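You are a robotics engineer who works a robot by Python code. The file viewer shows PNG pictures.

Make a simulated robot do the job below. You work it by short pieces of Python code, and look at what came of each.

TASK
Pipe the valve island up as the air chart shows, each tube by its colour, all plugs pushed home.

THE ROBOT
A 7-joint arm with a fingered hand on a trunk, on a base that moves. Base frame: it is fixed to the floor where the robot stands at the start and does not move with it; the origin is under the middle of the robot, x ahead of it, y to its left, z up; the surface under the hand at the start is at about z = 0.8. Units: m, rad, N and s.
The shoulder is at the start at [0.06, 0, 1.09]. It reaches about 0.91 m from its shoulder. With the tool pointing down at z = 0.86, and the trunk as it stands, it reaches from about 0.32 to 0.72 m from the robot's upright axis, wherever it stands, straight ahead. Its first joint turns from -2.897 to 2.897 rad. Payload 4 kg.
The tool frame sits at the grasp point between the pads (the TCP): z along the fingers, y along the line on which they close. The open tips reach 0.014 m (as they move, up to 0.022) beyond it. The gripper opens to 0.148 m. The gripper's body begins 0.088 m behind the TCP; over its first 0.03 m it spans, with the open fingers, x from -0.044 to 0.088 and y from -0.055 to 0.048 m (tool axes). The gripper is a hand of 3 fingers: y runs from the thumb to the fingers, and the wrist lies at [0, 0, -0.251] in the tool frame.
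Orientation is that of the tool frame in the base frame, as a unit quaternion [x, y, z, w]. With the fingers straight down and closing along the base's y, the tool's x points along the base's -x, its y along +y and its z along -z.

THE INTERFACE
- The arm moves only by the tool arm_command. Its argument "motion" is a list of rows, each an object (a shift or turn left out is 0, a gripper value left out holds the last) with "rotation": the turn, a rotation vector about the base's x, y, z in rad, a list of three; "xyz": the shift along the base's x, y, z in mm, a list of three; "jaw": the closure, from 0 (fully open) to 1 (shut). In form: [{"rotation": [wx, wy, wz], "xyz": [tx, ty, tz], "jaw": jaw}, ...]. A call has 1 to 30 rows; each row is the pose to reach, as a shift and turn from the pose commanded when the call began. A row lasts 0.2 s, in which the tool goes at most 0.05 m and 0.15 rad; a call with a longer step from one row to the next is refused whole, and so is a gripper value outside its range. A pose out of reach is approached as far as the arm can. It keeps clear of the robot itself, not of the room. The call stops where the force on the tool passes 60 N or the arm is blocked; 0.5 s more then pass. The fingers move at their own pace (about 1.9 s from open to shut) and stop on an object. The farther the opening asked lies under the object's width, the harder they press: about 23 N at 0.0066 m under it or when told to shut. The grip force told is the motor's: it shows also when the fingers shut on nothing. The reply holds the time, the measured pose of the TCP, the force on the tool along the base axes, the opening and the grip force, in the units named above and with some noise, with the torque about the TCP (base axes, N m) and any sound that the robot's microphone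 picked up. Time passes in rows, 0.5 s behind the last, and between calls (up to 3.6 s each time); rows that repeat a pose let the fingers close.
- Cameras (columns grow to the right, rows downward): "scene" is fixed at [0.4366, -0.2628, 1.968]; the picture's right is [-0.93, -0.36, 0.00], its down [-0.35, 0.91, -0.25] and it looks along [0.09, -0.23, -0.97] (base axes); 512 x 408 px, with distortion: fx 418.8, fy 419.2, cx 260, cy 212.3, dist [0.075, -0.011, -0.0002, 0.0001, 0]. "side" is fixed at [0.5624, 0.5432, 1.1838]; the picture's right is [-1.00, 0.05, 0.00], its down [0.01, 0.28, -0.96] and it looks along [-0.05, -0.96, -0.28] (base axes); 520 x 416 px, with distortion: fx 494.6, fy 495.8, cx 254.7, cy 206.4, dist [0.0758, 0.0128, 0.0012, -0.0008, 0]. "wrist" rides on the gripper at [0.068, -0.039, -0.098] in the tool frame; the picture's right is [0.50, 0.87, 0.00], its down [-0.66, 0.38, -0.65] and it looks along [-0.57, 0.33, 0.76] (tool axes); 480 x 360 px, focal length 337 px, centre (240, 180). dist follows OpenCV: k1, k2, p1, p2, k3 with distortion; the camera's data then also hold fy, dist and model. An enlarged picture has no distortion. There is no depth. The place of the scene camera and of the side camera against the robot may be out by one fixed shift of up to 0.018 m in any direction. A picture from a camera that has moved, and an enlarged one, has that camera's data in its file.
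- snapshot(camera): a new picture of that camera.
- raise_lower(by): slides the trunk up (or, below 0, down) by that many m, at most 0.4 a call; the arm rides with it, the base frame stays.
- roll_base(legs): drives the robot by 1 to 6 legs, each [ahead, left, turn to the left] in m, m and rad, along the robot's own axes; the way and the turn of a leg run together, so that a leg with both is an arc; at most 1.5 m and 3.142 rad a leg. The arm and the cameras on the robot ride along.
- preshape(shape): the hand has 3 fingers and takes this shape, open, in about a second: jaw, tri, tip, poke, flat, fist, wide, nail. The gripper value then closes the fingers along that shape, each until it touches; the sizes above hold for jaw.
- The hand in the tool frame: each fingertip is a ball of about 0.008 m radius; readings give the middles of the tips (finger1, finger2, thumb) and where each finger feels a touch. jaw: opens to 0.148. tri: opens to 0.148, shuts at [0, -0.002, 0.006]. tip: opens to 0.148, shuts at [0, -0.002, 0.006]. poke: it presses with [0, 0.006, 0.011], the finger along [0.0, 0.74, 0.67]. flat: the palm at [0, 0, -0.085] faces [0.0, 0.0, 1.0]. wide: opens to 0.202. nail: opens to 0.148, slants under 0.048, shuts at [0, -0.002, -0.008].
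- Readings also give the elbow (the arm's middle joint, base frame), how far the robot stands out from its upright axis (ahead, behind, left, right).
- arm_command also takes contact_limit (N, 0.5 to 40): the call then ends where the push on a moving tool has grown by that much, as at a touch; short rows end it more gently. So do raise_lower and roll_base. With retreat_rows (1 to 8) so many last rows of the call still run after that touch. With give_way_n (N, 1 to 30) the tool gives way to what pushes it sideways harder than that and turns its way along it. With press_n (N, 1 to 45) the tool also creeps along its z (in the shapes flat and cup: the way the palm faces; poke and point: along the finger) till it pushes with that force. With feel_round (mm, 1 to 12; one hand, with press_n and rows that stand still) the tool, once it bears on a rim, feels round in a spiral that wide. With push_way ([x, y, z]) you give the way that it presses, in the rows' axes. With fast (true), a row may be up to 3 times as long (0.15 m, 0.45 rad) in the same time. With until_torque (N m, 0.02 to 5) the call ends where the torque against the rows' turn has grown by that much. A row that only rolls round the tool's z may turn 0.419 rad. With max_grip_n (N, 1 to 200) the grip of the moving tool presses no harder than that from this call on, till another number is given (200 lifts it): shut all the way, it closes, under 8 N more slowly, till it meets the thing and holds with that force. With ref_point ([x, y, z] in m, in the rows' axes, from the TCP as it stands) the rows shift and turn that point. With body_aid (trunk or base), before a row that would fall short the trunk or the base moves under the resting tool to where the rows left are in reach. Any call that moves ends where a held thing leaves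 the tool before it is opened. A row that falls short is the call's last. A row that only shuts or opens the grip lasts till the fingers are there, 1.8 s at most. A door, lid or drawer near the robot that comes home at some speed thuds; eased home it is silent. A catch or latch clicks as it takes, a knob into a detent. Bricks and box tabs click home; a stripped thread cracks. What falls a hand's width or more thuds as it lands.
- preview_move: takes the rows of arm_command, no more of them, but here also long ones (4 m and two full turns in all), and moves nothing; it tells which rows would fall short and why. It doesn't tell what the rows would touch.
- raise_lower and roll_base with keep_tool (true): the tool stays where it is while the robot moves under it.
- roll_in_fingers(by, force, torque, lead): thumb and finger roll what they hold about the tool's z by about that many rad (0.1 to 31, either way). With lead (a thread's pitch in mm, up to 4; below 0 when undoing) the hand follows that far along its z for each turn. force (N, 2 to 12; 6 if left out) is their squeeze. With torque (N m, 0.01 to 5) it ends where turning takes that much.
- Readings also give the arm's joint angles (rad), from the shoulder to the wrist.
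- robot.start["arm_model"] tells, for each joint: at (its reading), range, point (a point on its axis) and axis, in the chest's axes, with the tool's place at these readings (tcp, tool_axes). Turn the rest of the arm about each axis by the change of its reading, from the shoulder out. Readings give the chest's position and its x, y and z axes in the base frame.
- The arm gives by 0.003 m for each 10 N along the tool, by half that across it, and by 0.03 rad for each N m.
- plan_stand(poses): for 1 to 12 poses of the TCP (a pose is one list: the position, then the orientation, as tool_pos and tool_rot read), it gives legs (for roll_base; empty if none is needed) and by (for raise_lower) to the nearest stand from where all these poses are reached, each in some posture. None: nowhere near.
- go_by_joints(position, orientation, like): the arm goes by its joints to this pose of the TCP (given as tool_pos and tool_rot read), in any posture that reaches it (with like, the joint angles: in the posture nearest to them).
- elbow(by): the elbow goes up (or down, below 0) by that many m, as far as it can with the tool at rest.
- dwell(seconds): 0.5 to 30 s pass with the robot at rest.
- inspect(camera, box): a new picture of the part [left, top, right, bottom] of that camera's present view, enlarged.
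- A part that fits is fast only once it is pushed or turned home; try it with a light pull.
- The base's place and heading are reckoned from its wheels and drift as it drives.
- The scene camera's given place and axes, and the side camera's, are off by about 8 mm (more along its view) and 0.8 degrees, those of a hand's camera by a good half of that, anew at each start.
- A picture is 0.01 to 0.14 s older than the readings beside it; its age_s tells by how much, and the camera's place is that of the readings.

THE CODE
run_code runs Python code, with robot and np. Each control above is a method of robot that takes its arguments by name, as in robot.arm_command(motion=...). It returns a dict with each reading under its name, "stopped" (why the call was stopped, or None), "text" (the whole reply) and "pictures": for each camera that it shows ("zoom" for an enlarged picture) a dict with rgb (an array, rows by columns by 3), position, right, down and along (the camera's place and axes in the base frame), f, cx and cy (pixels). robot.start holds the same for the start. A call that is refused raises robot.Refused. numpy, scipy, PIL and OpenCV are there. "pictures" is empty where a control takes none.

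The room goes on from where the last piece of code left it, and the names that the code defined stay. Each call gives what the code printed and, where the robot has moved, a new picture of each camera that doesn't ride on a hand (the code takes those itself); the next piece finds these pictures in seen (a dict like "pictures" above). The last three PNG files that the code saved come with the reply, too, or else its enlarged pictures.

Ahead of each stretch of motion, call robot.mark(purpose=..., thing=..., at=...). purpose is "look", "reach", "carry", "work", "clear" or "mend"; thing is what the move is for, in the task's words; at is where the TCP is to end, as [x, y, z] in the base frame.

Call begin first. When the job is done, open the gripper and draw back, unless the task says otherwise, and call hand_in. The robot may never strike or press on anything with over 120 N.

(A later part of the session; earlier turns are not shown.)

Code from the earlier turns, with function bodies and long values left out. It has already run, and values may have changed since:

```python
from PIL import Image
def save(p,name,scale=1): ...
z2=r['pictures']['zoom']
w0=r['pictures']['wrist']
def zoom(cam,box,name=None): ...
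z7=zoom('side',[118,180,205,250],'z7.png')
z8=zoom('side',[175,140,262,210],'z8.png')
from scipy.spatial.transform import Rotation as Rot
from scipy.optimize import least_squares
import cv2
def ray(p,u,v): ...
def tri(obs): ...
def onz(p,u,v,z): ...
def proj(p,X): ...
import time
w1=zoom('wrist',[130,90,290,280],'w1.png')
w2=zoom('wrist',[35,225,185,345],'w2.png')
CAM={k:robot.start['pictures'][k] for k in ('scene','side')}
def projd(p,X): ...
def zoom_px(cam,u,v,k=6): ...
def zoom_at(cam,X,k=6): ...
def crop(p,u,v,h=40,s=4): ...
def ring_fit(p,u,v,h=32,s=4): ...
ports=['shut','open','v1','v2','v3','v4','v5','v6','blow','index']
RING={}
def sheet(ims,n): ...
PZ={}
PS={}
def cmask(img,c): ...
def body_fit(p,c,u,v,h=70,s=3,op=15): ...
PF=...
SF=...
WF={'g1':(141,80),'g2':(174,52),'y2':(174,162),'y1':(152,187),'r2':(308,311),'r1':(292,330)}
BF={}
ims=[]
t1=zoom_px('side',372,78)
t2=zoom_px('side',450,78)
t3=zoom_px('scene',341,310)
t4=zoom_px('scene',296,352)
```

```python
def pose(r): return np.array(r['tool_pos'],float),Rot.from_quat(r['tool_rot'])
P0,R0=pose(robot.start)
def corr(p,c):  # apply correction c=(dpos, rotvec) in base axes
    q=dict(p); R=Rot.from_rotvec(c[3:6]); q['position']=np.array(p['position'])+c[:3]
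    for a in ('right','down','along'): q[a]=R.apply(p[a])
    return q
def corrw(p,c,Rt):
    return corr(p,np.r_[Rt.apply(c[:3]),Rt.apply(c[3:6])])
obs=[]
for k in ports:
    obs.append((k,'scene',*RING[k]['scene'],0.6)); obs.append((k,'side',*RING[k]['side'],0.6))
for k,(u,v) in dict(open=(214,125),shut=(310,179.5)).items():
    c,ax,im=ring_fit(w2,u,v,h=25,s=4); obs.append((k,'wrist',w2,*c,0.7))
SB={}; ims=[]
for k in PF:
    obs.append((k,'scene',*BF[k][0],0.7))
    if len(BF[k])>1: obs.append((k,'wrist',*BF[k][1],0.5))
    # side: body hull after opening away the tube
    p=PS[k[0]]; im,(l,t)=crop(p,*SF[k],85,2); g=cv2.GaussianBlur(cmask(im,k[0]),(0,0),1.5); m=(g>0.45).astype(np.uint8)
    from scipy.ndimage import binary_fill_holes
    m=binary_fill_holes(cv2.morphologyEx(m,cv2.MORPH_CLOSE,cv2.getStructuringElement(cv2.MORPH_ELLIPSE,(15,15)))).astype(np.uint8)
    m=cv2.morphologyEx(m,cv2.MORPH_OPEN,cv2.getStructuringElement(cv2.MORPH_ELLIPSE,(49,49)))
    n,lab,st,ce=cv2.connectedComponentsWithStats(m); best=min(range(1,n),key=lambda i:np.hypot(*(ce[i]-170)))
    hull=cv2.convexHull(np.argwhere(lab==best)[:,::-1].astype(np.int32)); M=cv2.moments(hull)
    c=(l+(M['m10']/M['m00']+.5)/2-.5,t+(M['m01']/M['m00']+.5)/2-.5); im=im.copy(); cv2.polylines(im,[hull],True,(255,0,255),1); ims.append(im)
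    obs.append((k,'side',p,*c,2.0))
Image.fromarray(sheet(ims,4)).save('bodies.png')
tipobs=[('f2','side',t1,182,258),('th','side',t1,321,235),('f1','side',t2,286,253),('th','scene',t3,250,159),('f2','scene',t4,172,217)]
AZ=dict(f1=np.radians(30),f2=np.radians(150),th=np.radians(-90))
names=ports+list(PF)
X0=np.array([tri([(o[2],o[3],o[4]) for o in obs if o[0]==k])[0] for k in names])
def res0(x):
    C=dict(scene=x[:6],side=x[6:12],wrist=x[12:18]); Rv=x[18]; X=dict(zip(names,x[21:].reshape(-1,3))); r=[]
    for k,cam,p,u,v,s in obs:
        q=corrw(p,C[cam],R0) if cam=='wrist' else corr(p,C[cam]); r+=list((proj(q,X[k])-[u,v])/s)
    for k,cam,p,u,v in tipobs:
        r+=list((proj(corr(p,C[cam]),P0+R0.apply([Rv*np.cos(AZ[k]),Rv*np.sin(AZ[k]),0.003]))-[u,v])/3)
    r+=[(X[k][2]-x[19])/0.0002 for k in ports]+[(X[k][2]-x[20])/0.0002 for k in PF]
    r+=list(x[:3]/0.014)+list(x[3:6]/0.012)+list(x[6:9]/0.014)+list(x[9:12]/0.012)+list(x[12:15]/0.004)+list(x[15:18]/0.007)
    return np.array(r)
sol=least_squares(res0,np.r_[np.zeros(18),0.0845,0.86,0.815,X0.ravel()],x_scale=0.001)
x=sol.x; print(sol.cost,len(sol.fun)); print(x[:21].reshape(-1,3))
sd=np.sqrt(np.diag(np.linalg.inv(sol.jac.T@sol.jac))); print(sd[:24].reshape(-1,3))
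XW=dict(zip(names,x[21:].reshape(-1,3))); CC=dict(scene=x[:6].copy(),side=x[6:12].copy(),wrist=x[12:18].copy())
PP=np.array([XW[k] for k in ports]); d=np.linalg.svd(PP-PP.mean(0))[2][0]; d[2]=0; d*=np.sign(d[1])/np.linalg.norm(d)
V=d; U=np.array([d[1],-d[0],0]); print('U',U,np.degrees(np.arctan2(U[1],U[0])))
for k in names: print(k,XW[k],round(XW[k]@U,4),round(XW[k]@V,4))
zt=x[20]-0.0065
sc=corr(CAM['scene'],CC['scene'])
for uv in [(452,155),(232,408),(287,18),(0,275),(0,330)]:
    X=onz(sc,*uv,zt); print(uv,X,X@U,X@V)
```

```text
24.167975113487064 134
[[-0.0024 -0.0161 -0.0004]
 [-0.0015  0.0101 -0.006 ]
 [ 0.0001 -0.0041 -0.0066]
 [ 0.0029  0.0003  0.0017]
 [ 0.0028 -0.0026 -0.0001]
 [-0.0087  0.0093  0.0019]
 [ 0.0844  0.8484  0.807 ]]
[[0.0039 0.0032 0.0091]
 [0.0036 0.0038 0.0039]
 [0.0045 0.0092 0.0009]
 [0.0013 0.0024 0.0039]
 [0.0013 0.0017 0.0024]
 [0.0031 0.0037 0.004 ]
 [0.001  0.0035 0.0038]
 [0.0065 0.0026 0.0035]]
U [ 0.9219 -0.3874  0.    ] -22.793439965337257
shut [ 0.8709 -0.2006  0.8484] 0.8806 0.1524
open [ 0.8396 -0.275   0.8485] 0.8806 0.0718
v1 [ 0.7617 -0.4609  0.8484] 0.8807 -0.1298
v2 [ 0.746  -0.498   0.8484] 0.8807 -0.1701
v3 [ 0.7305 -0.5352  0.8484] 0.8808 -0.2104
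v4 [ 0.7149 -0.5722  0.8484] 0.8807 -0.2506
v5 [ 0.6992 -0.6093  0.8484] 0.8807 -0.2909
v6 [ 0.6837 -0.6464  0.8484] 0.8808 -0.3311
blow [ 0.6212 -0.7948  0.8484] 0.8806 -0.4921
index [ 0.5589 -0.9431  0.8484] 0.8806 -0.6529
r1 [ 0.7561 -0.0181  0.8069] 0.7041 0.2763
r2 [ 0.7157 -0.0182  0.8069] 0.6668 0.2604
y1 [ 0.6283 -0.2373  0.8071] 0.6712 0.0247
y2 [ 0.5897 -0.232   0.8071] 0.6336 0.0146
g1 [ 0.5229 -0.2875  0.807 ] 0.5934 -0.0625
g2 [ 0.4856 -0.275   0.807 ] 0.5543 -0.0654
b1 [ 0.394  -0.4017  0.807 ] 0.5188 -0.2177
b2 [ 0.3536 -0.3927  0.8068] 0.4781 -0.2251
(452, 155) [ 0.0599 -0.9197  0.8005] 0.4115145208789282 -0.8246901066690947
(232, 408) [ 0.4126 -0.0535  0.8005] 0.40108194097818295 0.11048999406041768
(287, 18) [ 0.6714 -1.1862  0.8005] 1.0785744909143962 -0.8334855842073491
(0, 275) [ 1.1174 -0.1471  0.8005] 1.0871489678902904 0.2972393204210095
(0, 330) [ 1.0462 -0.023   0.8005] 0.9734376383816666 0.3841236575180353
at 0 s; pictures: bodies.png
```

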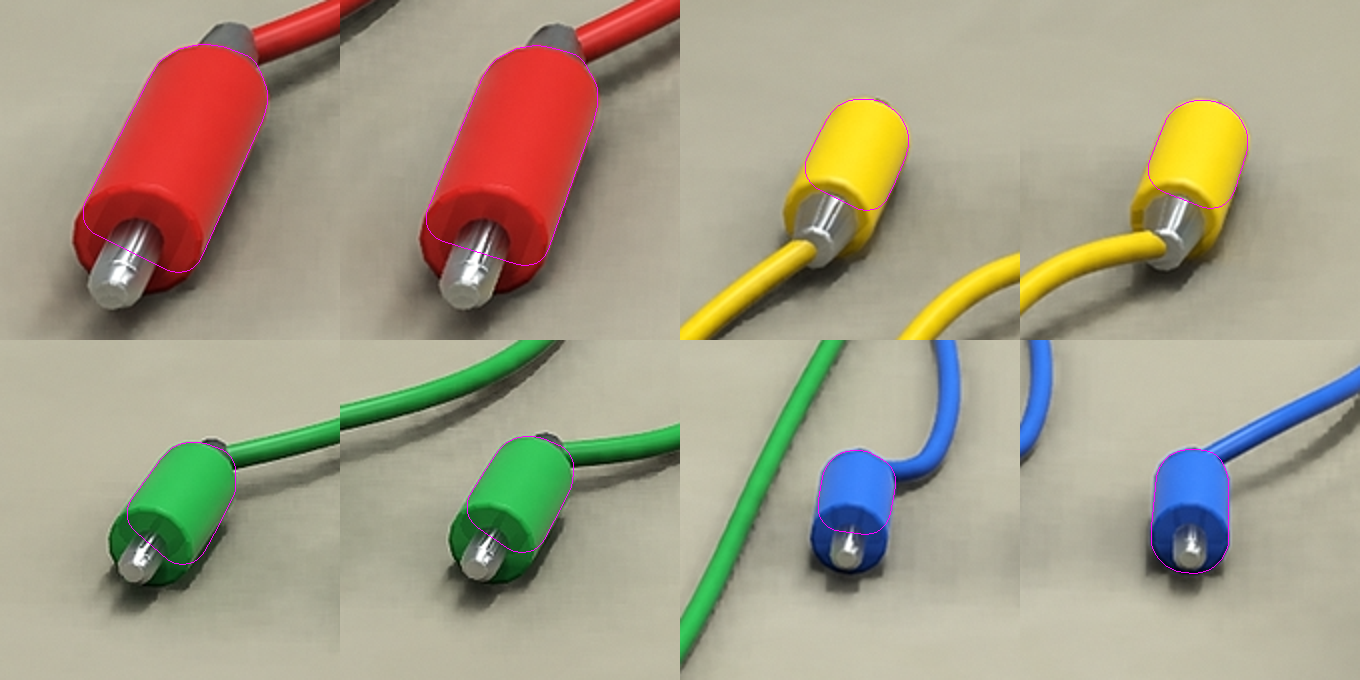

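```python
from scipy.ndimage import map_coordinates
def projN(p,X):
    d=np.asarray(X)-p['position']; z=d@p['along']
    return np.c_[p['cx']+p['f']*(d@p['right'])/z, p['cy']+p.get('fy',p['f'])*(d@p['down'])/z]
BL,BR=0.0265,0.0065
def cyl_pts(X,a,L=BL,r=BR,n=36):
    a=a/np.linalg.norm(a); e1=np.cross(a,[0,0,1.]); e1/=np.linalg.norm(e1); e2=np.cross(a,e1)
    th=np.linspace(0,2*np.pi,n,endpoint=False); ring=r*(np.outer(np.cos(th),e1)+np.outer(np.sin(th),e2))
    return np.r_[X+a*L/2+ring,X-a*L/2+ring]
def hull_samples(uv,step=3):
    h=cv2.convexHull(uv.astype(np.float32))[:,0].astype(float); c=h.mean(0); P=[];N=[]
    for i in range(len(h)):
        a,b=h[i],h[(i+1)%len(h)]; L=np.linalg.norm(b-a)
        if L<1e-6: continue
        n=np.array([b[1]-a[1],a[0]-b[0]])/L
        if n@(a-c)<0: n=-n
        m=max(1,int(L/step))
        for j in range(m): P.append(a+(b-a)*(j+.5)/m); N.append(n)
    return np.array(P),np.array(N)
def edges(g,P,N,w,thr=0.45):
    s=np.arange(-w,w+.01,0.25); E=[];NN=[]
    for p,n in zip(P,N):
        pr=map_coordinates(g,[p[1]+s*n[1],p[0]+s*n[0]],order=1,mode='nearest')
        idx=np.where((pr[:-1]>=thr)&(pr[1:]<thr))[0]
        if len(idx)==0: continue
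        i=idx[np.argmin(abs(s[idx]))]; ss=s[i]+0.25*(pr[i]-thr)/(pr[i]-pr[i+1]); E.append(p+ss*n); NN.append(n)
    return np.array(E),np.array(NN)
def fit_center(p,c,X,a,ws=(14,8,4,3),show=False):
    g=cv2.GaussianBlur(cmask(p['rgb'],c),(0,0),0.7); uv=projN(p,cyl_pts(X,a)); sh=np.zeros(2)
    for w in ws:
        P,N=hull_samples(uv+sh); E,NN=edges(g,P,N,w)
        sup=((uv+sh)@NN.T).max(0); e=(E*NN).sum(1)-sup
        s=least_squares(lambda q:NN@q[:2]+q[2]-e,[0,0,0],loss='soft_l1',f_scale=0.7).x; sh+=s[:2]
    return proj(p,X)+sh,s[2]
DIR={}
for k,(a_,b_) in PF.items():
    q=corr(PZ[k[0]],CC['scene']); d=onz(q,*a_,0.807)-onz(q,*b_,0.807); DIR[k]=d/np.linalg.norm(d)
for i,o in enumerate(obs):
    if o[0] in PF:
        q=corrw(o[2],CC['wrist'],R0) if o[1]=='wrist' else corr(o[2],CC[o[1]])
        c,gr=fit_center(q,o[0][0],XW[o[0]],DIR[o[0]],ws=(14,8,4,3) if o[1]=='side' else (4,3,2))
        print(o[0],o[1],c-[o[3],o[4]],round(gr,2)); obs[i]=(o[0],o[1],o[2],c[0],c[1],0.6)
sol=least_squares(res0,x,x_scale=0.001); x=sol.x; print(sol.cost,len(sol.fun)); print(x[:21].reshape(-1,3))
XW=dict(zip(names,x[21:].reshape(-1,3))); CC=dict(scene=x[:6].copy(),side=x[6:12].copy(),wrist=x[12:18].copy())
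PP=np.array([XW[k] for k in ports]); d=np.linalg.svd(PP-PP.mean(0))[2][0]; d[2]=0; d*=np.sign(d[1])/np.linalg.norm(d)
V=d; U=np.array([d[1],-d[0],0]); print('U',U,np.degrees(np.arctan2(U[1],U[0])))
for k in names: print(k,XW[k],round(XW[k]@U,4),round(XW[k]@V,4))
def onu(p,u,v,u0):
    o,d=ray(p,u,v); return o+d*(u0-o@U)/(d@U)
uF=XW['v1']@U+0.0005
for nm,p,uv in [('valve top L',z7,(61,146)),('valve bot L',z7,(78,398)),('blow top',z8,(172,180)),('index top',z8,(307,110)),('clamp top L',z2,(61,197)),('clamp top R',z2,(267,100))]:
    X=onu(corr(p,CC['side']),*uv,uF); print(nm,X@V,X[2]-XW['v1'][2])
```

```text
r1 scene [ 0.4039 -0.937 ] -0.42
r1 wrist [-0.1782 -0.1209] -1.08
r1 side [-3.3226  5.8545] -0.56
r2 scene [ 0.433  -1.0629] -0.36
r2 wrist [-0.2033 -0.0424] -0.97
r2 side [-2.5553  6.6624] -0.7
y1 scene [ 0.0974 -0.1829] -0.37
y1 wrist [-0.0277  0.0169] -0.81
y1 side [-5.843  12.4037] -0.25
y2 scene [ 0.1296 -0.139 ] -0.35
y2 wrist [-0.0125  0.0695] -0.74
y2 side [-4.6651 13.0059] -0.31
g1 scene [ 0.1613 -0.2121] -0.07
g1 wrist [0.0123 0.0369] -0.58
g1 side [-5.0059  6.6972] 0.16
g2 scene [ 0.1495 -0.213 ] -0.09
g2 wrist [-0.1129  0.0034] -0.55
g2 side [-5.2488  8.4673] -0.22
b1 scene [-0.0085 -0.1078] -0.47
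b1 side [-1.8787  9.2037] -0.83
b2 scene [-0.024  -0.0559] -0.43
b2 side [-0.0907 -0.2812] -0.85
4.972232196936874 134
[[-0.0033 -0.0135  0.0002]
 [-0.0048  0.0086 -0.0066]
 [-0.0004 -0.0019 -0.0061]
 [ 0.0035  0.0006  0.0029]
 [ 0.0052 -0.0016  0.0027]
 [-0.0034  0.0048  0.0026]
 [ 0.0846  0.8468  0.8029]]
U [ 0.9221 -0.387   0.    ] -22.77037990616627
shut [ 0.8729 -0.2017  0.8467] 0.8829 0.1518
open [ 0.8415 -0.2763  0.8468] 0.8829 0.0709
v1 [ 0.7633 -0.4627  0.8467] 0.8829 -0.1312
v2 [ 0.7477 -0.4999  0.8467] 0.8829 -0.1716
v3 [ 0.732  -0.5373  0.8468] 0.8829 -0.2121
v4 [ 0.7164 -0.5745  0.8468] 0.8829 -0.2524
v5 [ 0.7008 -0.6117  0.8468] 0.8829 -0.2928
v6 [ 0.6852 -0.6489  0.8468] 0.883 -0.3332
blow [ 0.6225 -0.798   0.8468] 0.8828 -0.4949
index [ 0.56   -0.9471  0.8468] 0.8829 -0.6565
r1 [ 0.7584 -0.019   0.8029] 0.7066 0.276
r2 [ 0.7177 -0.0191  0.8029] 0.6691 0.2601
y1 [ 0.6303 -0.2384  0.8029] 0.6734 0.0241
y2 [ 0.5914 -0.233   0.8029] 0.6355 0.014
g1 [ 0.5242 -0.2889  0.8028] 0.5952 -0.0635
g2 [ 0.4868 -0.2764  0.8029] 0.5558 -0.0664
b1 [ 0.3946 -0.4034  0.8029] 0.52 -0.2192
b2 [ 0.3539 -0.3946  0.8029] 0.4791 -0.2268
valve top L -0.10202102572605906 0.04863192942900918
valve bot L -0.10097395108829049 -0.04255198765228729
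blow top -0.45113790966067857 0.04812919324760534
index top -0.6031619799855823 0.052200201265222956
clamp top L 0.19048665738473708 0.04870370493125442
clamp top R 0.03283182210108434 0.050432798819473046
at 0 s; pictures: none, as the robot has not moved
```

```python
a=zoom('side',[330,200,430,416],'a.png'); b=zoom('wrist',[230,0,480,290],'b.png')
sd_=corr(CAM['side'],CC['side'])
for uv in [(368,392),(392,275)]:
    X=onz(sd_,*uv,0); print(uv,X@U,X@V)
for uv in [(352,416),(362,416),(357,290)]:
    for u0 in (0.43,0.45,0.47):
        X=onu(sd_,*uv,u0); print(uv,u0,round(X@V,3),round(X[2],3))
AM=robot.start['arm_model']
def fk(q,chest=np.array([0,0,1.0893]),Rc=Rot.identity(),pts=False):
    R=np.eye(3); t=np.zeros(3); J=[]
    for i in range(7):
        a_=np.array(AM['axis'][i]); a_=a_/np.linalg.norm(a_); p=np.array(AM['point'][i]); Ri=Rot.from_rotvec(a_*(q[i]-AM['at'][i])).as_matrix()
        J.append(chest+Rc.apply(R@p+t)); t=R@(p-Ri@p)+t; R=R@Ri
    P=chest+Rc.apply(R@np.array(AM['tcp'])+t); Rt=Rc*Rot.from_matrix(R@np.array(AM['tool_axes']).T)
    return (P,Rt,np.array(J)) if pts else (P,Rt)
print(fk(robot.start['joint angles'])[0])
def Rtool(az,lean=0.):
    # tool y points along azimuth az, fingers down; lean>0 puts the wrist behind
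    y=np.array([np.cos(az),np.sin(az),0]); z=np.array([0,0,-1.]); x=np.cross(y,z)
    y2=y*np.cos(lean)-z*np.sin(lean); z2=z*np.cos(lean)+y*np.sin(lean)
    return Rot.from_matrix(np.c_[x,y2,z2])
lo,hi=np.array(AM['range']).T
def ik(P,R,q0,chest,Rc):
    def f(q):
        p,r=fk(q,chest,Rc); return np.r_[(p-P)*100,(r*R.inv()).as_rotvec()*30,(q-q0)*0.03]
    s=least_squares(f,np.clip(q0,lo+.01,hi-.01),bounds=(lo,hi)); return s.x,np.linalg.norm(s.fun[:3])*10
AZU=np.arctan2(U[1],U[0])
for (u0,v0),seq in [((0.15,-0.45),['g1','v4','g2','index']),((0.15,-0.30),['y1','v6','y2','blow']),((0.15,-0.03),['b1','open','b2','v1','r1','shut','r2','v3'])]:
    ch=u0*U+v0*V+[0,0,1.0893]; Rc=Rot.from_euler('z',AZU); q=np.array([0,0.3,-0.3,1.5,0,1.3,-1.])
    for k in seq:
        if k in DIR: P=XW[k]-DIR[k]*0.018+[0,0,0.008]; R=Rtool(np.arctan2(DIR[k][1],DIR[k][0]))
        else: P=XW[k]-U*0.032+[0,0,0.008]; R=Rtool(AZU,0.1)
        q,e=ik(P,R,q,ch,Rc); print(k,np.round(q,2),round(e,1))
```

```text
(368, 392) 0.4622844464160019 -0.9099955189308265
(392, 275) 0.4763153008686387 -2.0023482403894497
(352, 416) 0.43 -0.239 0.417
(352, 416) 0.45 -0.396 0.291
(352, 416) 0.47 -0.554 0.166
(362, 416) 0.43 -0.444 0.261
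(362, 416) 0.45 -0.636 0.11
(362, 416) 0.47 -0.827 -0.041
(357, 290) 0.43 -0.206 0.735
(357, 290) 0.45 -0.359 0.662
(357, 290) 0.47 -0.511 0.589
[ 0.2942 -0.2788  1.1403]
g1 [-0.73  0.9   0.04  1.49 -0.05  0.76 -0.88] 0.0
v4 [-0.37  1.22 -0.2   0.68  0.17  1.16  0.25] 0.0
g2 [-0.62  0.85  0.27  1.63 -0.32  0.7  -0.61] 0.0
index [ 0.36  1.24  0.1   0.64 -0.07  1.17 -0.3 ] 0.0
y1 [-0.95  1.07 -0.55  1.28  0.59  0.95  1.59] 0.0
v6 [-0.09  1.09 -0.32  0.98  0.34  1.02 -0.21] 0.0
y2 [-1.05  0.99 -0.6   1.48  0.66  0.87  1.51] 0.0
blow [ 0.16  1.24 -0.44  0.69  0.48  1.18 -0.47] 0.0
b1 [ 0.75  0.61  0.19  2.16 -0.28  0.4  -2.12] 0.0
open [-0.2   1.1  -0.08  0.92  0.06  1.03  0.13] 0.0
b2 [ 1.06  0.61  0.45  2.26 -0.67  0.41 -1.84] 0.0
v1 [ 0.28  1.11  0.27  0.92 -0.26  1.04 -0.05] 0.0
r1 [-0.18  1.12  0.62  1.22 -0.67  1.01 -1.12] 0.0
shut [-0.17  1.21  0.34  0.73 -0.38  1.15  0.43] 0.0
r2 [-0.07  1.07  0.75  1.45 -0.82  0.95 -0.95] 0.0
v3 [ 0.47  1.24  0.54  0.73 -0.53  1.17 -0.1 ] 0.0
at 0 s; pictures: a.png, b.png
```

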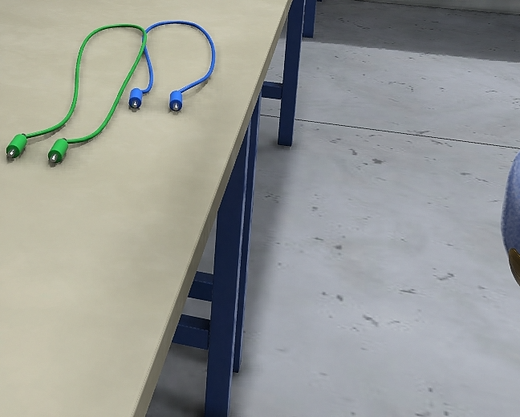

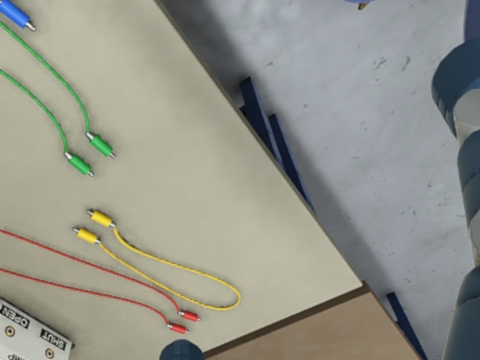

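```python
LOG=[]
def show(r,extra=()):
    for k in ('time','stopped','tool_pos','ft_force','ft_torque','width','gripper_force','joint angles')+tuple(extra): print(k,r.get(k),end='; ')
    print()
def leg_to(r,xy,heading):
    x0,y0,h0=r['robot x, y, heading']; d=Rot.from_euler('z',-h0).apply([xy[0]-x0,xy[1]-y0,0])[:2]; th=heading-h0
    if abs(th)>1e-4:
        M=np.array([[np.sin(th),-(1-np.cos(th))],[1-np.cos(th),np.sin(th)]])/th; d=np.linalg.solve(M,d)
    return [float(d[0]),float(d[1]),float(th)]
A=0.145*U-0.43*V
leg=leg_to(robot.start,A,AZU); print(A,leg)
robot.mark(purpose='reach',thing='green tube plug',at=[float(v) for v in (A+Rot.from_euler('z',AZU).apply(P0))])
r=robot.roll_base(legs=[leg]); print(r['text']); LOG.append(r)
```

```text
[-0.0327 -0.4526  0.    ] [0.05837578491814218, -0.4510404447616013, -0.3964181012925589]
time: 3.2
tool_pos: [0.1409, -0.8293, 1.1414]
tool_rot: [0.192, 0.981, -0.001, 0.0]
ft_force: [-0.6, -0.1, 0.0]
ft_torque: [-0.04, 0.0, 0.0]
width: 0.1477
gripper_force: 0.0
shape: jaw
fingertips: [[0.0713, 0.0409, 0.0062], [-0.0709, 0.0416, 0.0058], [-0.0002, -0.0814, 0.0062]]
joint angles: [-0.866, -0.321, -1.466, 1.78, -0.325, 1.403, -2.11]
elbow: [-0.0459, -0.5619, 1.4119]
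trunk travel left (down, up): [-0.525, 0.065]
robot x, y, heading: [-0.0258, -0.461, -0.393]
stands out: [0.377, 0.313, 0.33, 0.369]
chest position: [-0.0256, -0.4593, 1.0906]
chest axes: [[0.9258, -0.3779, 0.0], [0.3779, 0.9258, -0.0003], [0.0001, 0.0003, 1.0]]
at 3 s; pictures: scene, side
```

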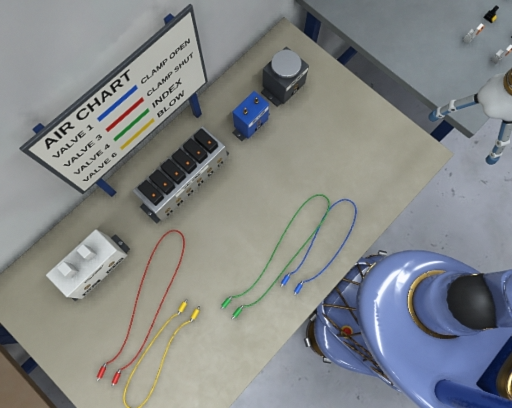

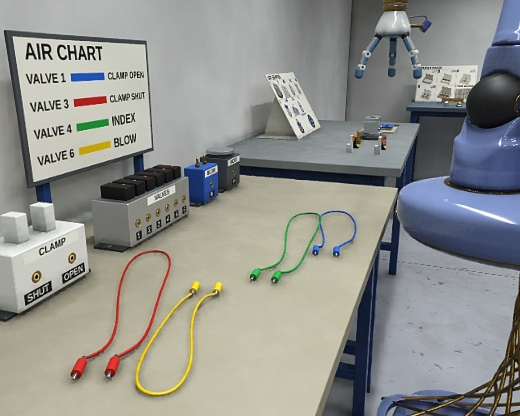

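```python
r1_=robot.snapshot(camera='wrist'); wA=r1_['pictures']['wrist']; save(wA,'wA.png',2); print(r1_.keys()); print(r1_['text'])
tA1=zoom_px('side',390,52); tA2=zoom_px('scene',467,135)
Image.fromarray(sheet([np.asarray(t['rgb']) for t in (tA1,tA2)],2)).save('tips.png')
```

```text
dict_keys(['stopped', 'text', 'taken', 'pictures'])
taken
at 3 s; pictures: wA.png, tips.png
```

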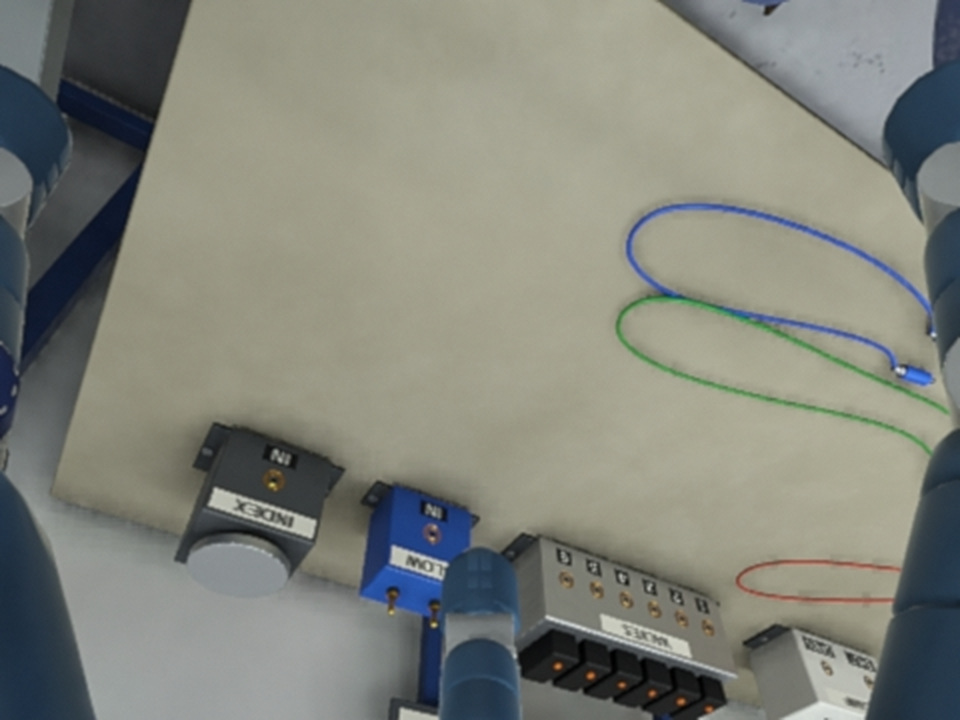

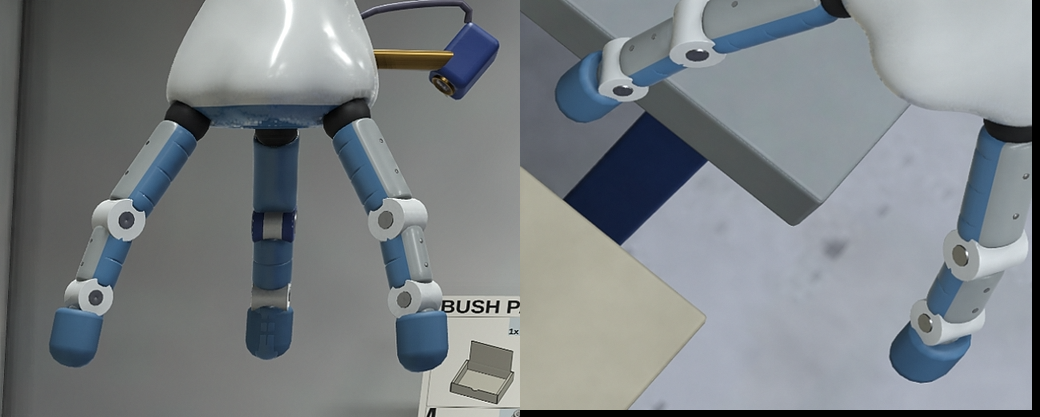

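```python
class BA:
    def __init__(s):
        s.p={}; s.pr={}; s.obs=[]; s.tips=[]; s.shots={}; s.extra=[]
    def add(s,k,v,sig=None):
        s.p[k]=np.array(v,float)
        if sig is not None: s.pr[k]=(np.array(v,float),np.broadcast_to(np.array(sig,float),np.shape(v)))
    def shot(s,name,st,P,R):
        s.shots[name]=(st,np.array(P),R); s.add('n_'+name,np.zeros(6),[.0004]*3+[.0015]*3)
    def T(s,st,p=None):  # reported -> world, as (R,t)
        p=p or s.p
        if st is None: return Rot.identity(),np.zeros(3)
        c=p['st_'+st]; R=Rot.from_euler('z',c[2]); o=STO[st]; return R,o+np.r_[c[:2],0]-R.apply(o)
    def tool(s,name,p=None):
        p=p or s.p; st,P,R=s.shots[name]; Rs,t=s.T(st,p); n=p['n_'+name]
        return Rs.apply(P)+t+n[:3],Rot.from_rotvec(n[3:])*Rs*R
    def cam(s,cam,pic,shot=None,p=None):
        p=p or s.p
        if cam!='wrist': return corr(pic,p[cam])
        P,R=s.tool(shot,p); return wristcam(pic,P,R,p['wrist'])
    def res(s,p):
        r=[]; cache={}
        for k,cam,pic,u,v,sg,shot in s.obs:
            key=id(pic)
            if key not in cache: cache[key]=s.cam(cam,pic,shot,p)
            r.append((proj(cache[key],s.pt(k,p))-[u,v])/sg)
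        for Xt,cam,pic,u,v,sg,shot in s.tips:
            P,R=s.tool(shot,p); X=np.array(Xt)
            X=X+np.r_[X[:2]/np.linalg.norm(X[:2])*p['tip'][0],p['tip'][1]]
            r.append((proj(s.cam(cam,pic,shot,p),P+R.apply(X))-[u,v])/sg)
        for k,(m,sg) in s.pr.items(): r.append((p[k]-m)/sg)
        for f in s.extra: r.append(np.atleast_1d(f(p)))
        return np.concatenate(r)
    def pt(s,k,p=None):
        p=p or s.p
        if k in ports:
            a,u0,z0=p['face']; return u0*np.array([np.cos(a),np.sin(a),0])+p['pv'][ports.index(k)]*np.array([-np.sin(a),np.cos(a),0])+[0,0,z0]
        return np.r_[p[k],p['zplug'][0]]
    def solve(s,free=None):
        ks=[k for k in s.p if free is None or k in free]; sz=np.cumsum([0]+[len(s.p[k]) for k in ks])
        def un(x):
            p=dict(s.p); p.update({k:x[sz[i]:sz[i+1]] for i,k in enumerate(ks)}); return p
        sol=least_squares(lambda x:s.res(un(x)),np.concatenate([s.p[k] for k in ks]),x_scale=0.001,loss='soft_l1',f_scale=2.0,max_nfev=15)
        s.p=un(sol.x.copy()); sd=np.sqrt(np.diag(np.linalg.inv(sol.jac.T@sol.jac))); s.sd={k:sd[sz[i]:sz[i+1]] for i,k in enumerate(ks)}
        s.fun=sol.fun; return sol.cost,len(sol.fun)
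# nominal wrist camera in the tool frame, from the start picture
_w=robot.start['pictures']['wrist']
WN=dict(position=R0.inv().apply(_w['position']-P0),**{a:R0.inv().apply(_w[a]) for a in ('right','down','along')}); print(WN)
def wristcam(pic,P,R,c):
    q=dict(pic); Rc=R*Rot.from_rotvec(c[3:]); q['position']=P+R.apply(WN['position']+c[:3])
    for a in ('right','down','along'): q[a]=Rc.apply(WN[a])
    return q
def tool_from_pic(pic):
    M=np.c_[pic['right'],pic['down'],pic['along']]@np.linalg.inv(np.c_[WN['right'],WN['down'],WN['along']])
    R=Rot.from_matrix(M); return np.array(pic['position'])-R.apply(WN['position']),R
print(tool_from_pic(wA)[0],r['tool_pos'],(tool_from_pic(wA)[1]*pose(r)[1].inv()).as_rotvec())
for p in (w0,w1,w2): print(tool_from_pic(p)[0],(tool_from_pic(p)[1]*R0.inv()).as_rotvec())
ba=BA(); STO={}
ba.add('scene',np.zeros(6),[.014]*3+[.012]*3); ba.add('side',np.zeros(6),[.014]*3+[.012]*3); ba.add('wrist',np.zeros(6),[.004]*3+[.007]*3)
for k in CC: ba.p[k]=CC[k].copy()
ba.add('tip',[0.0026,-0.003],[0.001,0.0007]); ba.add('face',[AZU,0.883,0.847]); ba.add('pv',[XW[k]@V for k in ports]); ba.add('zplug',[0.803])
for k in PF: ba.add(k,XW[k][:2])
ba.shot('s0',None,P0,R0)
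for k,cam,p,u,v,sg in obs: ba.obs.append((k,cam,p,u,v,sg,'s0'))
FT=dict(zip(('f1','f2','th'),robot.start['fingertips']))
for k,cam,p,u,v in tipobs: ba.tips.append((FT[k],cam,p,u,v,2.5,'s0'))
STO['A']=np.r_[r['robot x, y, heading'][:2],0]; ba.add('st_A',np.zeros(3),[.02,.02,.03]); ba.shot('A0','A',*tool_from_pic(wA))
for k,u,v in [('f2',73.5,343),('th',268.5,337),('f1',422.5,347)]: ba.tips.append((FT[k],'side',tA1,u,v,2.,'A0'))
for k,u,v in [('th',66,93),('f2',401,352)]: ba.tips.append((FT[k],'scene',tA2,u,v,2.5,'A0'))
ims=[]
for k,(u,v) in dict(index=(273,480),blow=(432,533),v6=(567,580),v4=(626,599),v3=(654,609),v1=(708,628),open=(827,668)).items():
    z=zoom_px('wrist',u/2,v/2,k=5); o,d=ray(wA,u/2,v/2); c,ax,im=ring_fit(z,*proj(z,o+d),h=36,s=3); ims.append(im); ba.obs.append((k,'wrist',z,*c,1.2,'A0'))
Image.fromarray(sheet(ims,4)).save('rings.png')
t=time.time(); print(ba.solve(),time.time()-t)
for k in ('scene','side','wrist','tip','face','pv','zplug','st_A'): print(k,ba.p[k],ba.sd[k])
print(np.diff(ba.p['pv']))
```

```text
{'position': array([ 0.0662, -0.0402, -0.0976]), 'right': array([ 0.4997,  0.8662, -0.0029]), 'down': array([-0.6548,  0.3757, -0.6558]), 'along': array([-0.567 ,  0.3295,  0.7549])}
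[ 0.1403 -0.8293  1.1406] [0.1409, -0.8293, 1.1414] [-0.003   0.0005 -0.0008]
[ 0.2934 -0.2788  1.1406] [ 0. -0. -0.]
[ 0.2934 -0.2788  1.1406] [ 0. -0. -0.]
[ 0.2934 -0.2788  1.1406] [ 0. -0. -0.]
(np.float64(834.5121805218126), 157) 5.617218255996704
scene [ 0.0072 -0.0167  0.005  -0.0029  0.0186 -0.0062] [0.0036 0.0026 0.007  0.0024 0.0033 0.0039]
side [-0.0013 -0.0013 -0.0056  0.0037  0.001   0.0035] [0.0039 0.007  0.001  0.0007 0.0012 0.0039]
wrist [ 0.0062 -0.0043  0.0008 -0.0027  0.0055  0.0009] [0.0012 0.0017 0.0024 0.002  0.0034 0.0038]
tip [ 0.0022 -0.003 ] [0.0007 0.0007]
face [-0.3968  0.8832  0.8462] [0.0039 0.0043 0.0027]
pv [ 0.1506  0.0695 -0.1329 -0.1734 -0.2139 -0.2543 -0.2948 -0.3352 -0.4973 -0.6593] [0.0033 0.0028 0.0023 0.0023 0.0024 0.0026 0.0027 0.0029 0.0039 0.0051]
zplug [0.8024] [0.003]
st_A [0.001  0.0112 0.0034] [0.0027 0.005  0.0029]
[-0.0811 -0.2024 -0.0405 -0.0405 -0.0404 -0.0405 -0.0404 -0.1621 -0.162 ]
at 3 s; pictures: rings.png
```

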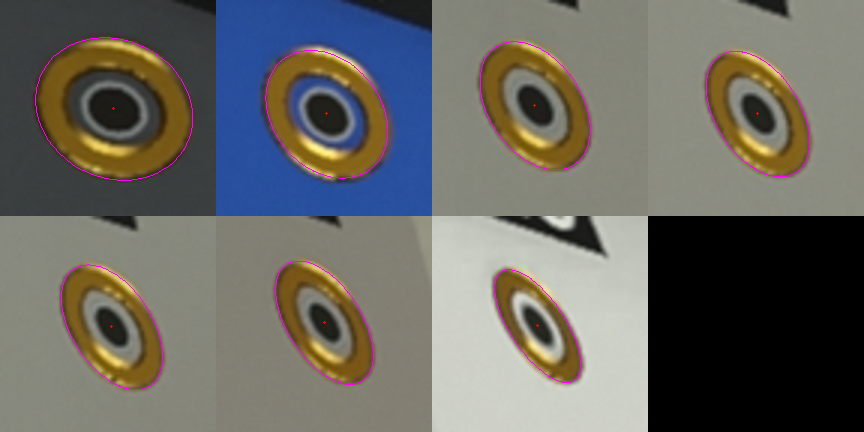

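```python
def resid(s,thr=0):
    for k,cam,pic,u,v,sg,shot in s.obs:
        e=proj(s.cam(cam,pic,shot),s.pt(k))-[u,v]
        if np.linalg.norm(e)/sg>thr: print(k,cam,shot,np.round(e,1))
    for Xt,cam,pic,u,v,sg,shot in s.tips:
        P,R=s.tool(shot); X=np.array(Xt); X=X+np.r_[X[:2]/np.linalg.norm(X[:2])*s.p['tip'][0],s.p['tip'][1]]
        e=proj(s.cam(cam,pic,shot),P+R.apply(X))-[u,v]
        if np.linalg.norm(e)/sg>thr: print('tip',np.round(Xt,3),cam,shot,np.round(e,1))
resid(ba,1.0)
print(ba.p['n_s0'],ba.p['n_A0'])
```

```text
index scene s0 [0.1 0.6]
index wrist A0 [-1.1  0.6]
blow wrist A0 [-1.2  0. ]
open wrist A0 [ 1.9 -0. ]
tip [0.071 0.041 0.006] side s0 [-2.9  1.7]
tip [-0.    -0.081  0.006] scene s0 [ 0.3 11.9]
tip [-0.071  0.042  0.006] scene s0 [4.2 6.2]
tip [-0.    -0.081  0.006] scene A0 [363.7 -87.5]
tip [-0.071  0.042  0.006] scene A0 [-337.8 -239.4]
[-0.      0.      0.0001  0.0026  0.0018  0.0001] [ 0.      0.     -0.0001 -0.0018 -0.0004 -0.    ]
at 3 s; pictures: none, as the robot has not moved
```

```python
ba.tips[3]=(list(FT['th'][:2])+[-0.009],)+ba.tips[3][1:5]+(4,'s0')
ba.tips[4]=(list(FT['f2'][:2])+[-0.009],)+ba.tips[4][1:5]+(4,'s0')
ba.tips[8]=(FT['f2'],)+ba.tips[8][1:]; ba.tips[9]=(FT['f1'],)+ba.tips[9][1:]
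print(ba.solve()); resid(ba,1.0)
def rep(s,ks):
    for k in ks: print(k,s.p[k],s.sd.get(k))
rep(ba,('scene','side','wrist','tip','face','pv','zplug','st_A')); print(np.diff(ba.p['pv']))
def to_rep(X,st):
    R,t=ba.T(st); return R.inv().apply(np.asarray(X)-t)
print(to_rep(ba.pt('g1'),'A'),ba.pt('g1'))
```

```text
(np.float64(7.08807459636588), 157)
tip [-0.    -0.081 -0.009] scene s0 [6.1 0.4]
scene [-0.0054 -0.0128  0.002  -0.0052  0.0068 -0.0045] [0.0028 0.0018 0.0067 0.0019 0.0024 0.0036]
side [-0.0017  0.0006 -0.0059  0.0035  0.0007  0.0049] [0.0037 0.0068 0.001  0.0007 0.0011 0.0036]
wrist [ 0.0057 -0.002   0.0022 -0.0031  0.0041  0.0004] [0.0012 0.0012 0.0023 0.0017 0.0033 0.0034]
tip [ 0.0025 -0.0031] [0.0007 0.0007]
face [-0.3954  0.8835  0.8462] [0.0036 0.0042 0.0026]
pv [ 0.1516  0.0705 -0.1321 -0.1727 -0.2132 -0.2537 -0.2942 -0.3346 -0.4968 -0.6588] [0.003  0.0025 0.0019 0.0019 0.002  0.0021 0.0023 0.0025 0.0035 0.0047]
zplug [0.8022] [0.0029]
st_A [-0.0001  0.0065  0.008 ] [0.0024 0.0046 0.0026]
[-0.0812 -0.2026 -0.0405 -0.0405 -0.0405 -0.0405 -0.0404 -0.1621 -0.162 ]
[ 0.5259 -0.2994  0.8022] [ 0.5244 -0.2885  0.8022]
at 3 s; pictures: none, as the robot has not moved
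```

```python
from scipy.interpolate import PchipInterpolator, CubicSpline
class S: pass
S.r=r; S.P,S.R=pose(r); S.jaw=0.0; S.st='A'
def plan(wps,vmax=0.045,wmax=0.13,acc=0.3,jmax=0.1):
    Ps=[S.P]+[np.array(w[0],float) for w in wps]; Rs=[S.R]+[w[1] for w in wps]; Js=[S.jaw]
    for w in wps: Js.append(w[2] if len(w)>2 and w[2] is not None else Js[-1])
    rv=np.array([(R*S.R.inv()).as_rotvec() for R in Rs]); Y=np.c_[np.array(Ps)-S.P,rv,Js]
    cost=lambda D:np.maximum(np.maximum(np.linalg.norm(D[:,:3],axis=1)/vmax,np.linalg.norm(D[:,3:6],axis=1)/wmax),abs(D[:,6])/jmax)
    t=np.r_[0,np.cumsum(np.maximum(cost(np.diff(Y,axis=0)),1e-3))]
    f=PchipInterpolator(t,Y); tt=np.linspace(0,t[-1],400); YY=f(tt); s=np.r_[0,np.cumsum(cost(np.diff(YY,axis=0)))]; L=s[-1]
    for n in range(1,200):
        v=np.minimum(1,np.minimum(np.arange(1,n+1),np.arange(n,0,-1))*acc)
        if v.sum()>=L: break
    ss=np.cumsum(v)/v.sum()*L; Yr=f(np.interp(ss,s,tt)); Yr[-1]=Y[-1]
    return [dict(xyz=[float(a) for a in y[:3]*1000],rotation=[float(a) for a in y[3:6]],jaw=float(np.clip(y[6],0,1))) for y in Yr]
def run(rows,**kw):
    r=robot.arm_command(motion=rows,**kw); LOG.append(r); S.r=r; l=rows[-1]
    if r['stopped'] or 'press_n' in kw or 'give_way_n' in kw: S.P,S.R=pose(r)
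    else:
        S.P=S.P+np.array(l.get('xyz',[0,0,0]))/1000; S.R=Rot.from_rotvec(l.get('rotation',[0,0,0]))*S.R
    for q in rows:
        if 'jaw' in q: S.jaw=q['jaw']
    return r
def move(wps,vmax=0.045,wmax=0.13,acc=0.3,**kw):
    rows=plan(wps,vmax,wmax,acc); assert len(rows)<=30,len(rows)
    return run(rows,**kw)
def azof(d): return float(np.arctan2(d[1],d[0]))
def mark(p,t,at): robot.mark(purpose=p,thing=t,at=[round(float(v),4) for v in at])
def dir_rep(d): return ba.T(S.st)[0].inv().apply(d)
Z=np.array([0,0,1.])
Xg=to_rep(ba.pt('g1'),'A'); dg=dir_rep(DIR['g1']); Rg=Rtool(azof(dg)); G=Xg-dg*0.0189+Z*0.0085
H=G+Z*0.055
wps=[([0.36,-0.64,1.07],Rtool(np.radians(70)),0.35),([0.49,-0.40,0.93],Rg,0.72),(H,Rg,0.79)]
rows=plan(wps); print(len(rows),H); print(robot.preview_move(motion=rows)['text'])
```

```text
19 [ 0.5203 -0.3174  0.8657]
every row is in reach
fingertips at the last pose, as now bent (base frame): [[0.465, -0.257, 0.859], [0.601, -0.299, 0.859], [0.496, -0.396, 0.859]]
at 3 s; pictures: scene, side
```

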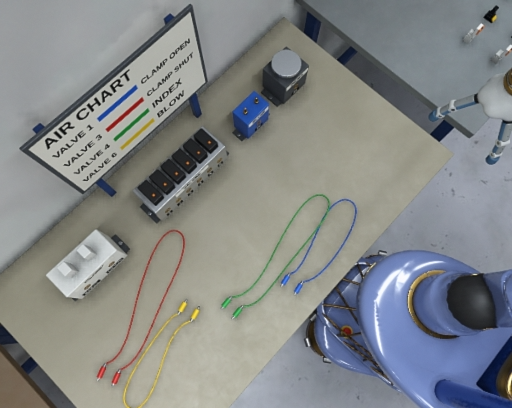

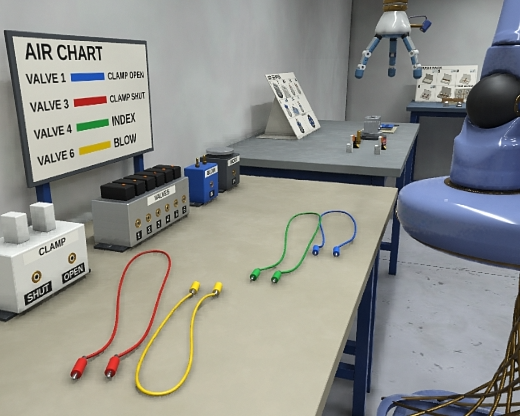

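```python
mark('reach','green tube plug',H)
r=run(rows); print(r['text'])
wB=robot.snapshot(camera='wrist')['pictures']['wrist']; save(wB,'wB.png',2)
hB=zoom_at('side',ba.T('A')[0].apply(H)+ba.T('A')[1]+[0.003,0,0.035],k=3.2); save(hB,'hB.png',2)
```

```text
time: 7.4
tool_pos: [0.5209, -0.3158, 0.8652]
tool_rot: [0.15, 0.989, 0.003, 0.0]
ft_force: [-0.1, 0.3, -0.3]
ft_torque: [-0.02, 0.02, -0.01]
width: 0.0313
gripper_force: 0.2
shape: jaw
fingertips: [[0.0203, 0.0109, 0.0048], [-0.0197, 0.0124, 0.005], [-0.0007, -0.0227, 0.0057]]
joint angles: [-1.201, 0.895, -0.74, 1.574, 0.705, 0.953, -1.429]
elbow: [0.242, -0.2979, 1.2785]
joints allow a turn about the tool's z of: [4.712, -2.793]
trunk travel left (down, up): [-0.525, 0.065]
robot x, y, heading: [-0.0257, -0.4608, -0.393]
stands out: [0.51, 0.313, 0.388, 0.299]
chest position: [-0.0256, -0.4593, 1.0906]
chest axes: [[0.9259, -0.3777, 0.0], [0.3777, 0.9259, -0.0001], [0.0001, 0.0001, 1.0]]
at 7 s; pictures: scene, side, wB.png, hB.png
```

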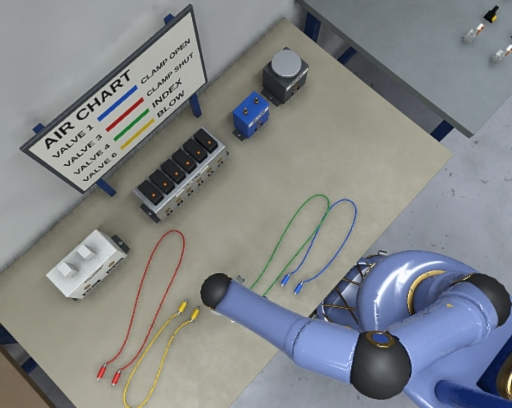

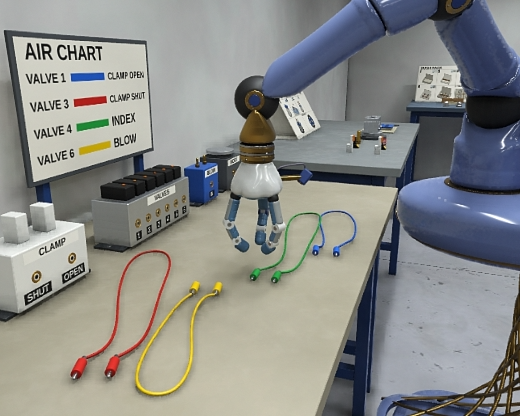

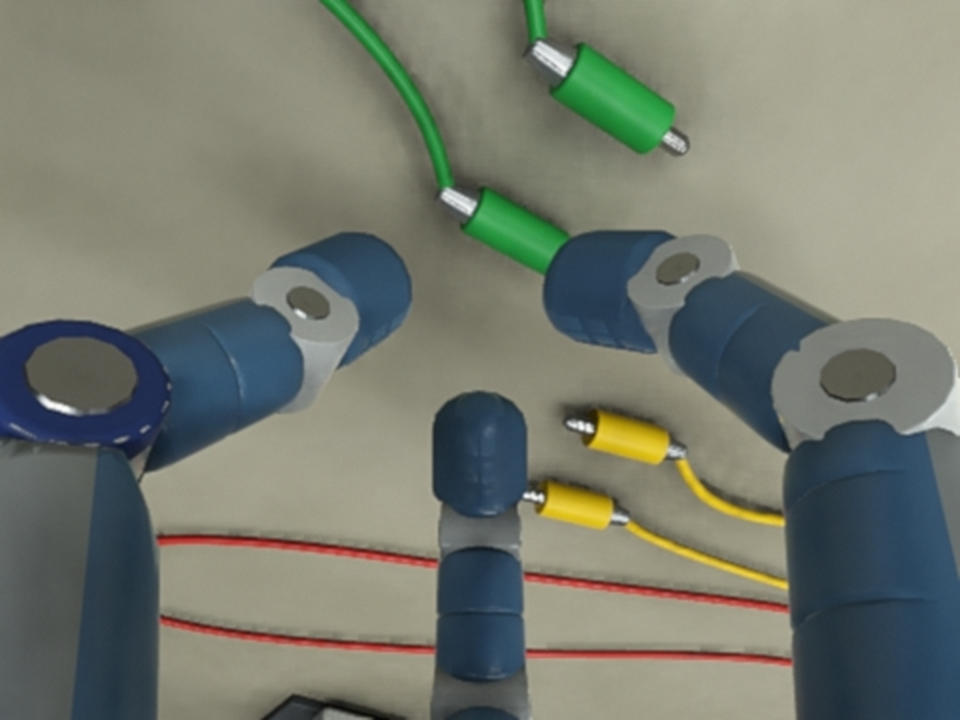

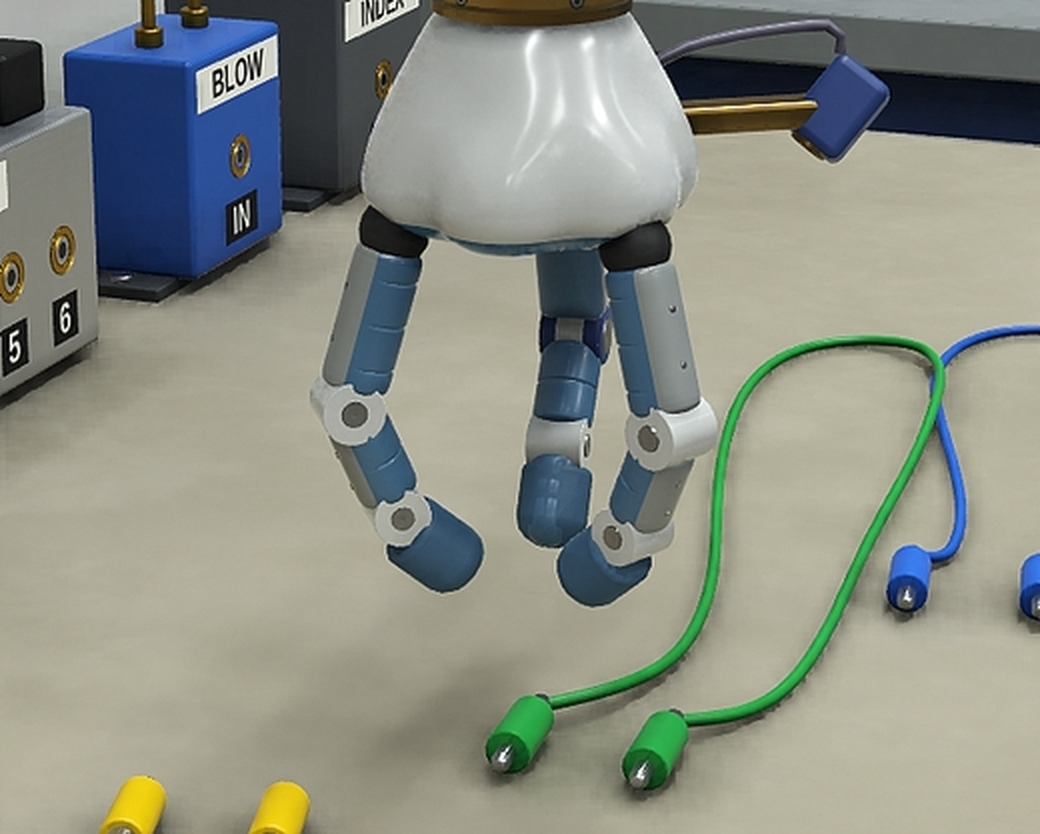

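```python
ba.shot('B0','A',*tool_from_pic(wB))
FB=dict(zip(('f1','f2','th'),r['fingertips']))
ims=[]
for k in ('g1','g2','y1','y2'):
    q=ba.cam('wrist',wB,'B0'); u,v=proj(q,ba.pt(k)); z=zoom_px('wrist',u,v,k=3); q=ba.cam('wrist',z,'B0')
    c,gr=fit_center(q,k[0],ba.pt(k),DIR[k],ws=(30,16,8,4,3)); print(k,c-proj(q,ba.pt(k)),gr)
    im=np.asarray(z['rgb']).copy(); cv2.polylines(im,[cv2.convexHull((projN(q,cyl_pts(ba.pt(k),DIR[k]))+c-proj(q,ba.pt(k))).astype(np.int32))],True,(255,0,255),1); ims.append(im)
    if k!='g1': ba.obs.append((k,'wrist',z,*c,1.0,'B0'))
Image.fromarray(sheet(ims,2)).save('bodies.png')
hC=zoom_px('side',255,228); save(hC,'hC.png',2)
```

```text
g1 [-18.5918  -6.3928] 1.2010841565610375
g2 [-29.5259 -20.1711] 1.4241820516536507
y1 [-20.31   -0.952] 0.4119405209391755
y2 [-21.0911  -3.7801] 0.6239558719181898
at 7 s; pictures: bodies.png, hC.png
```

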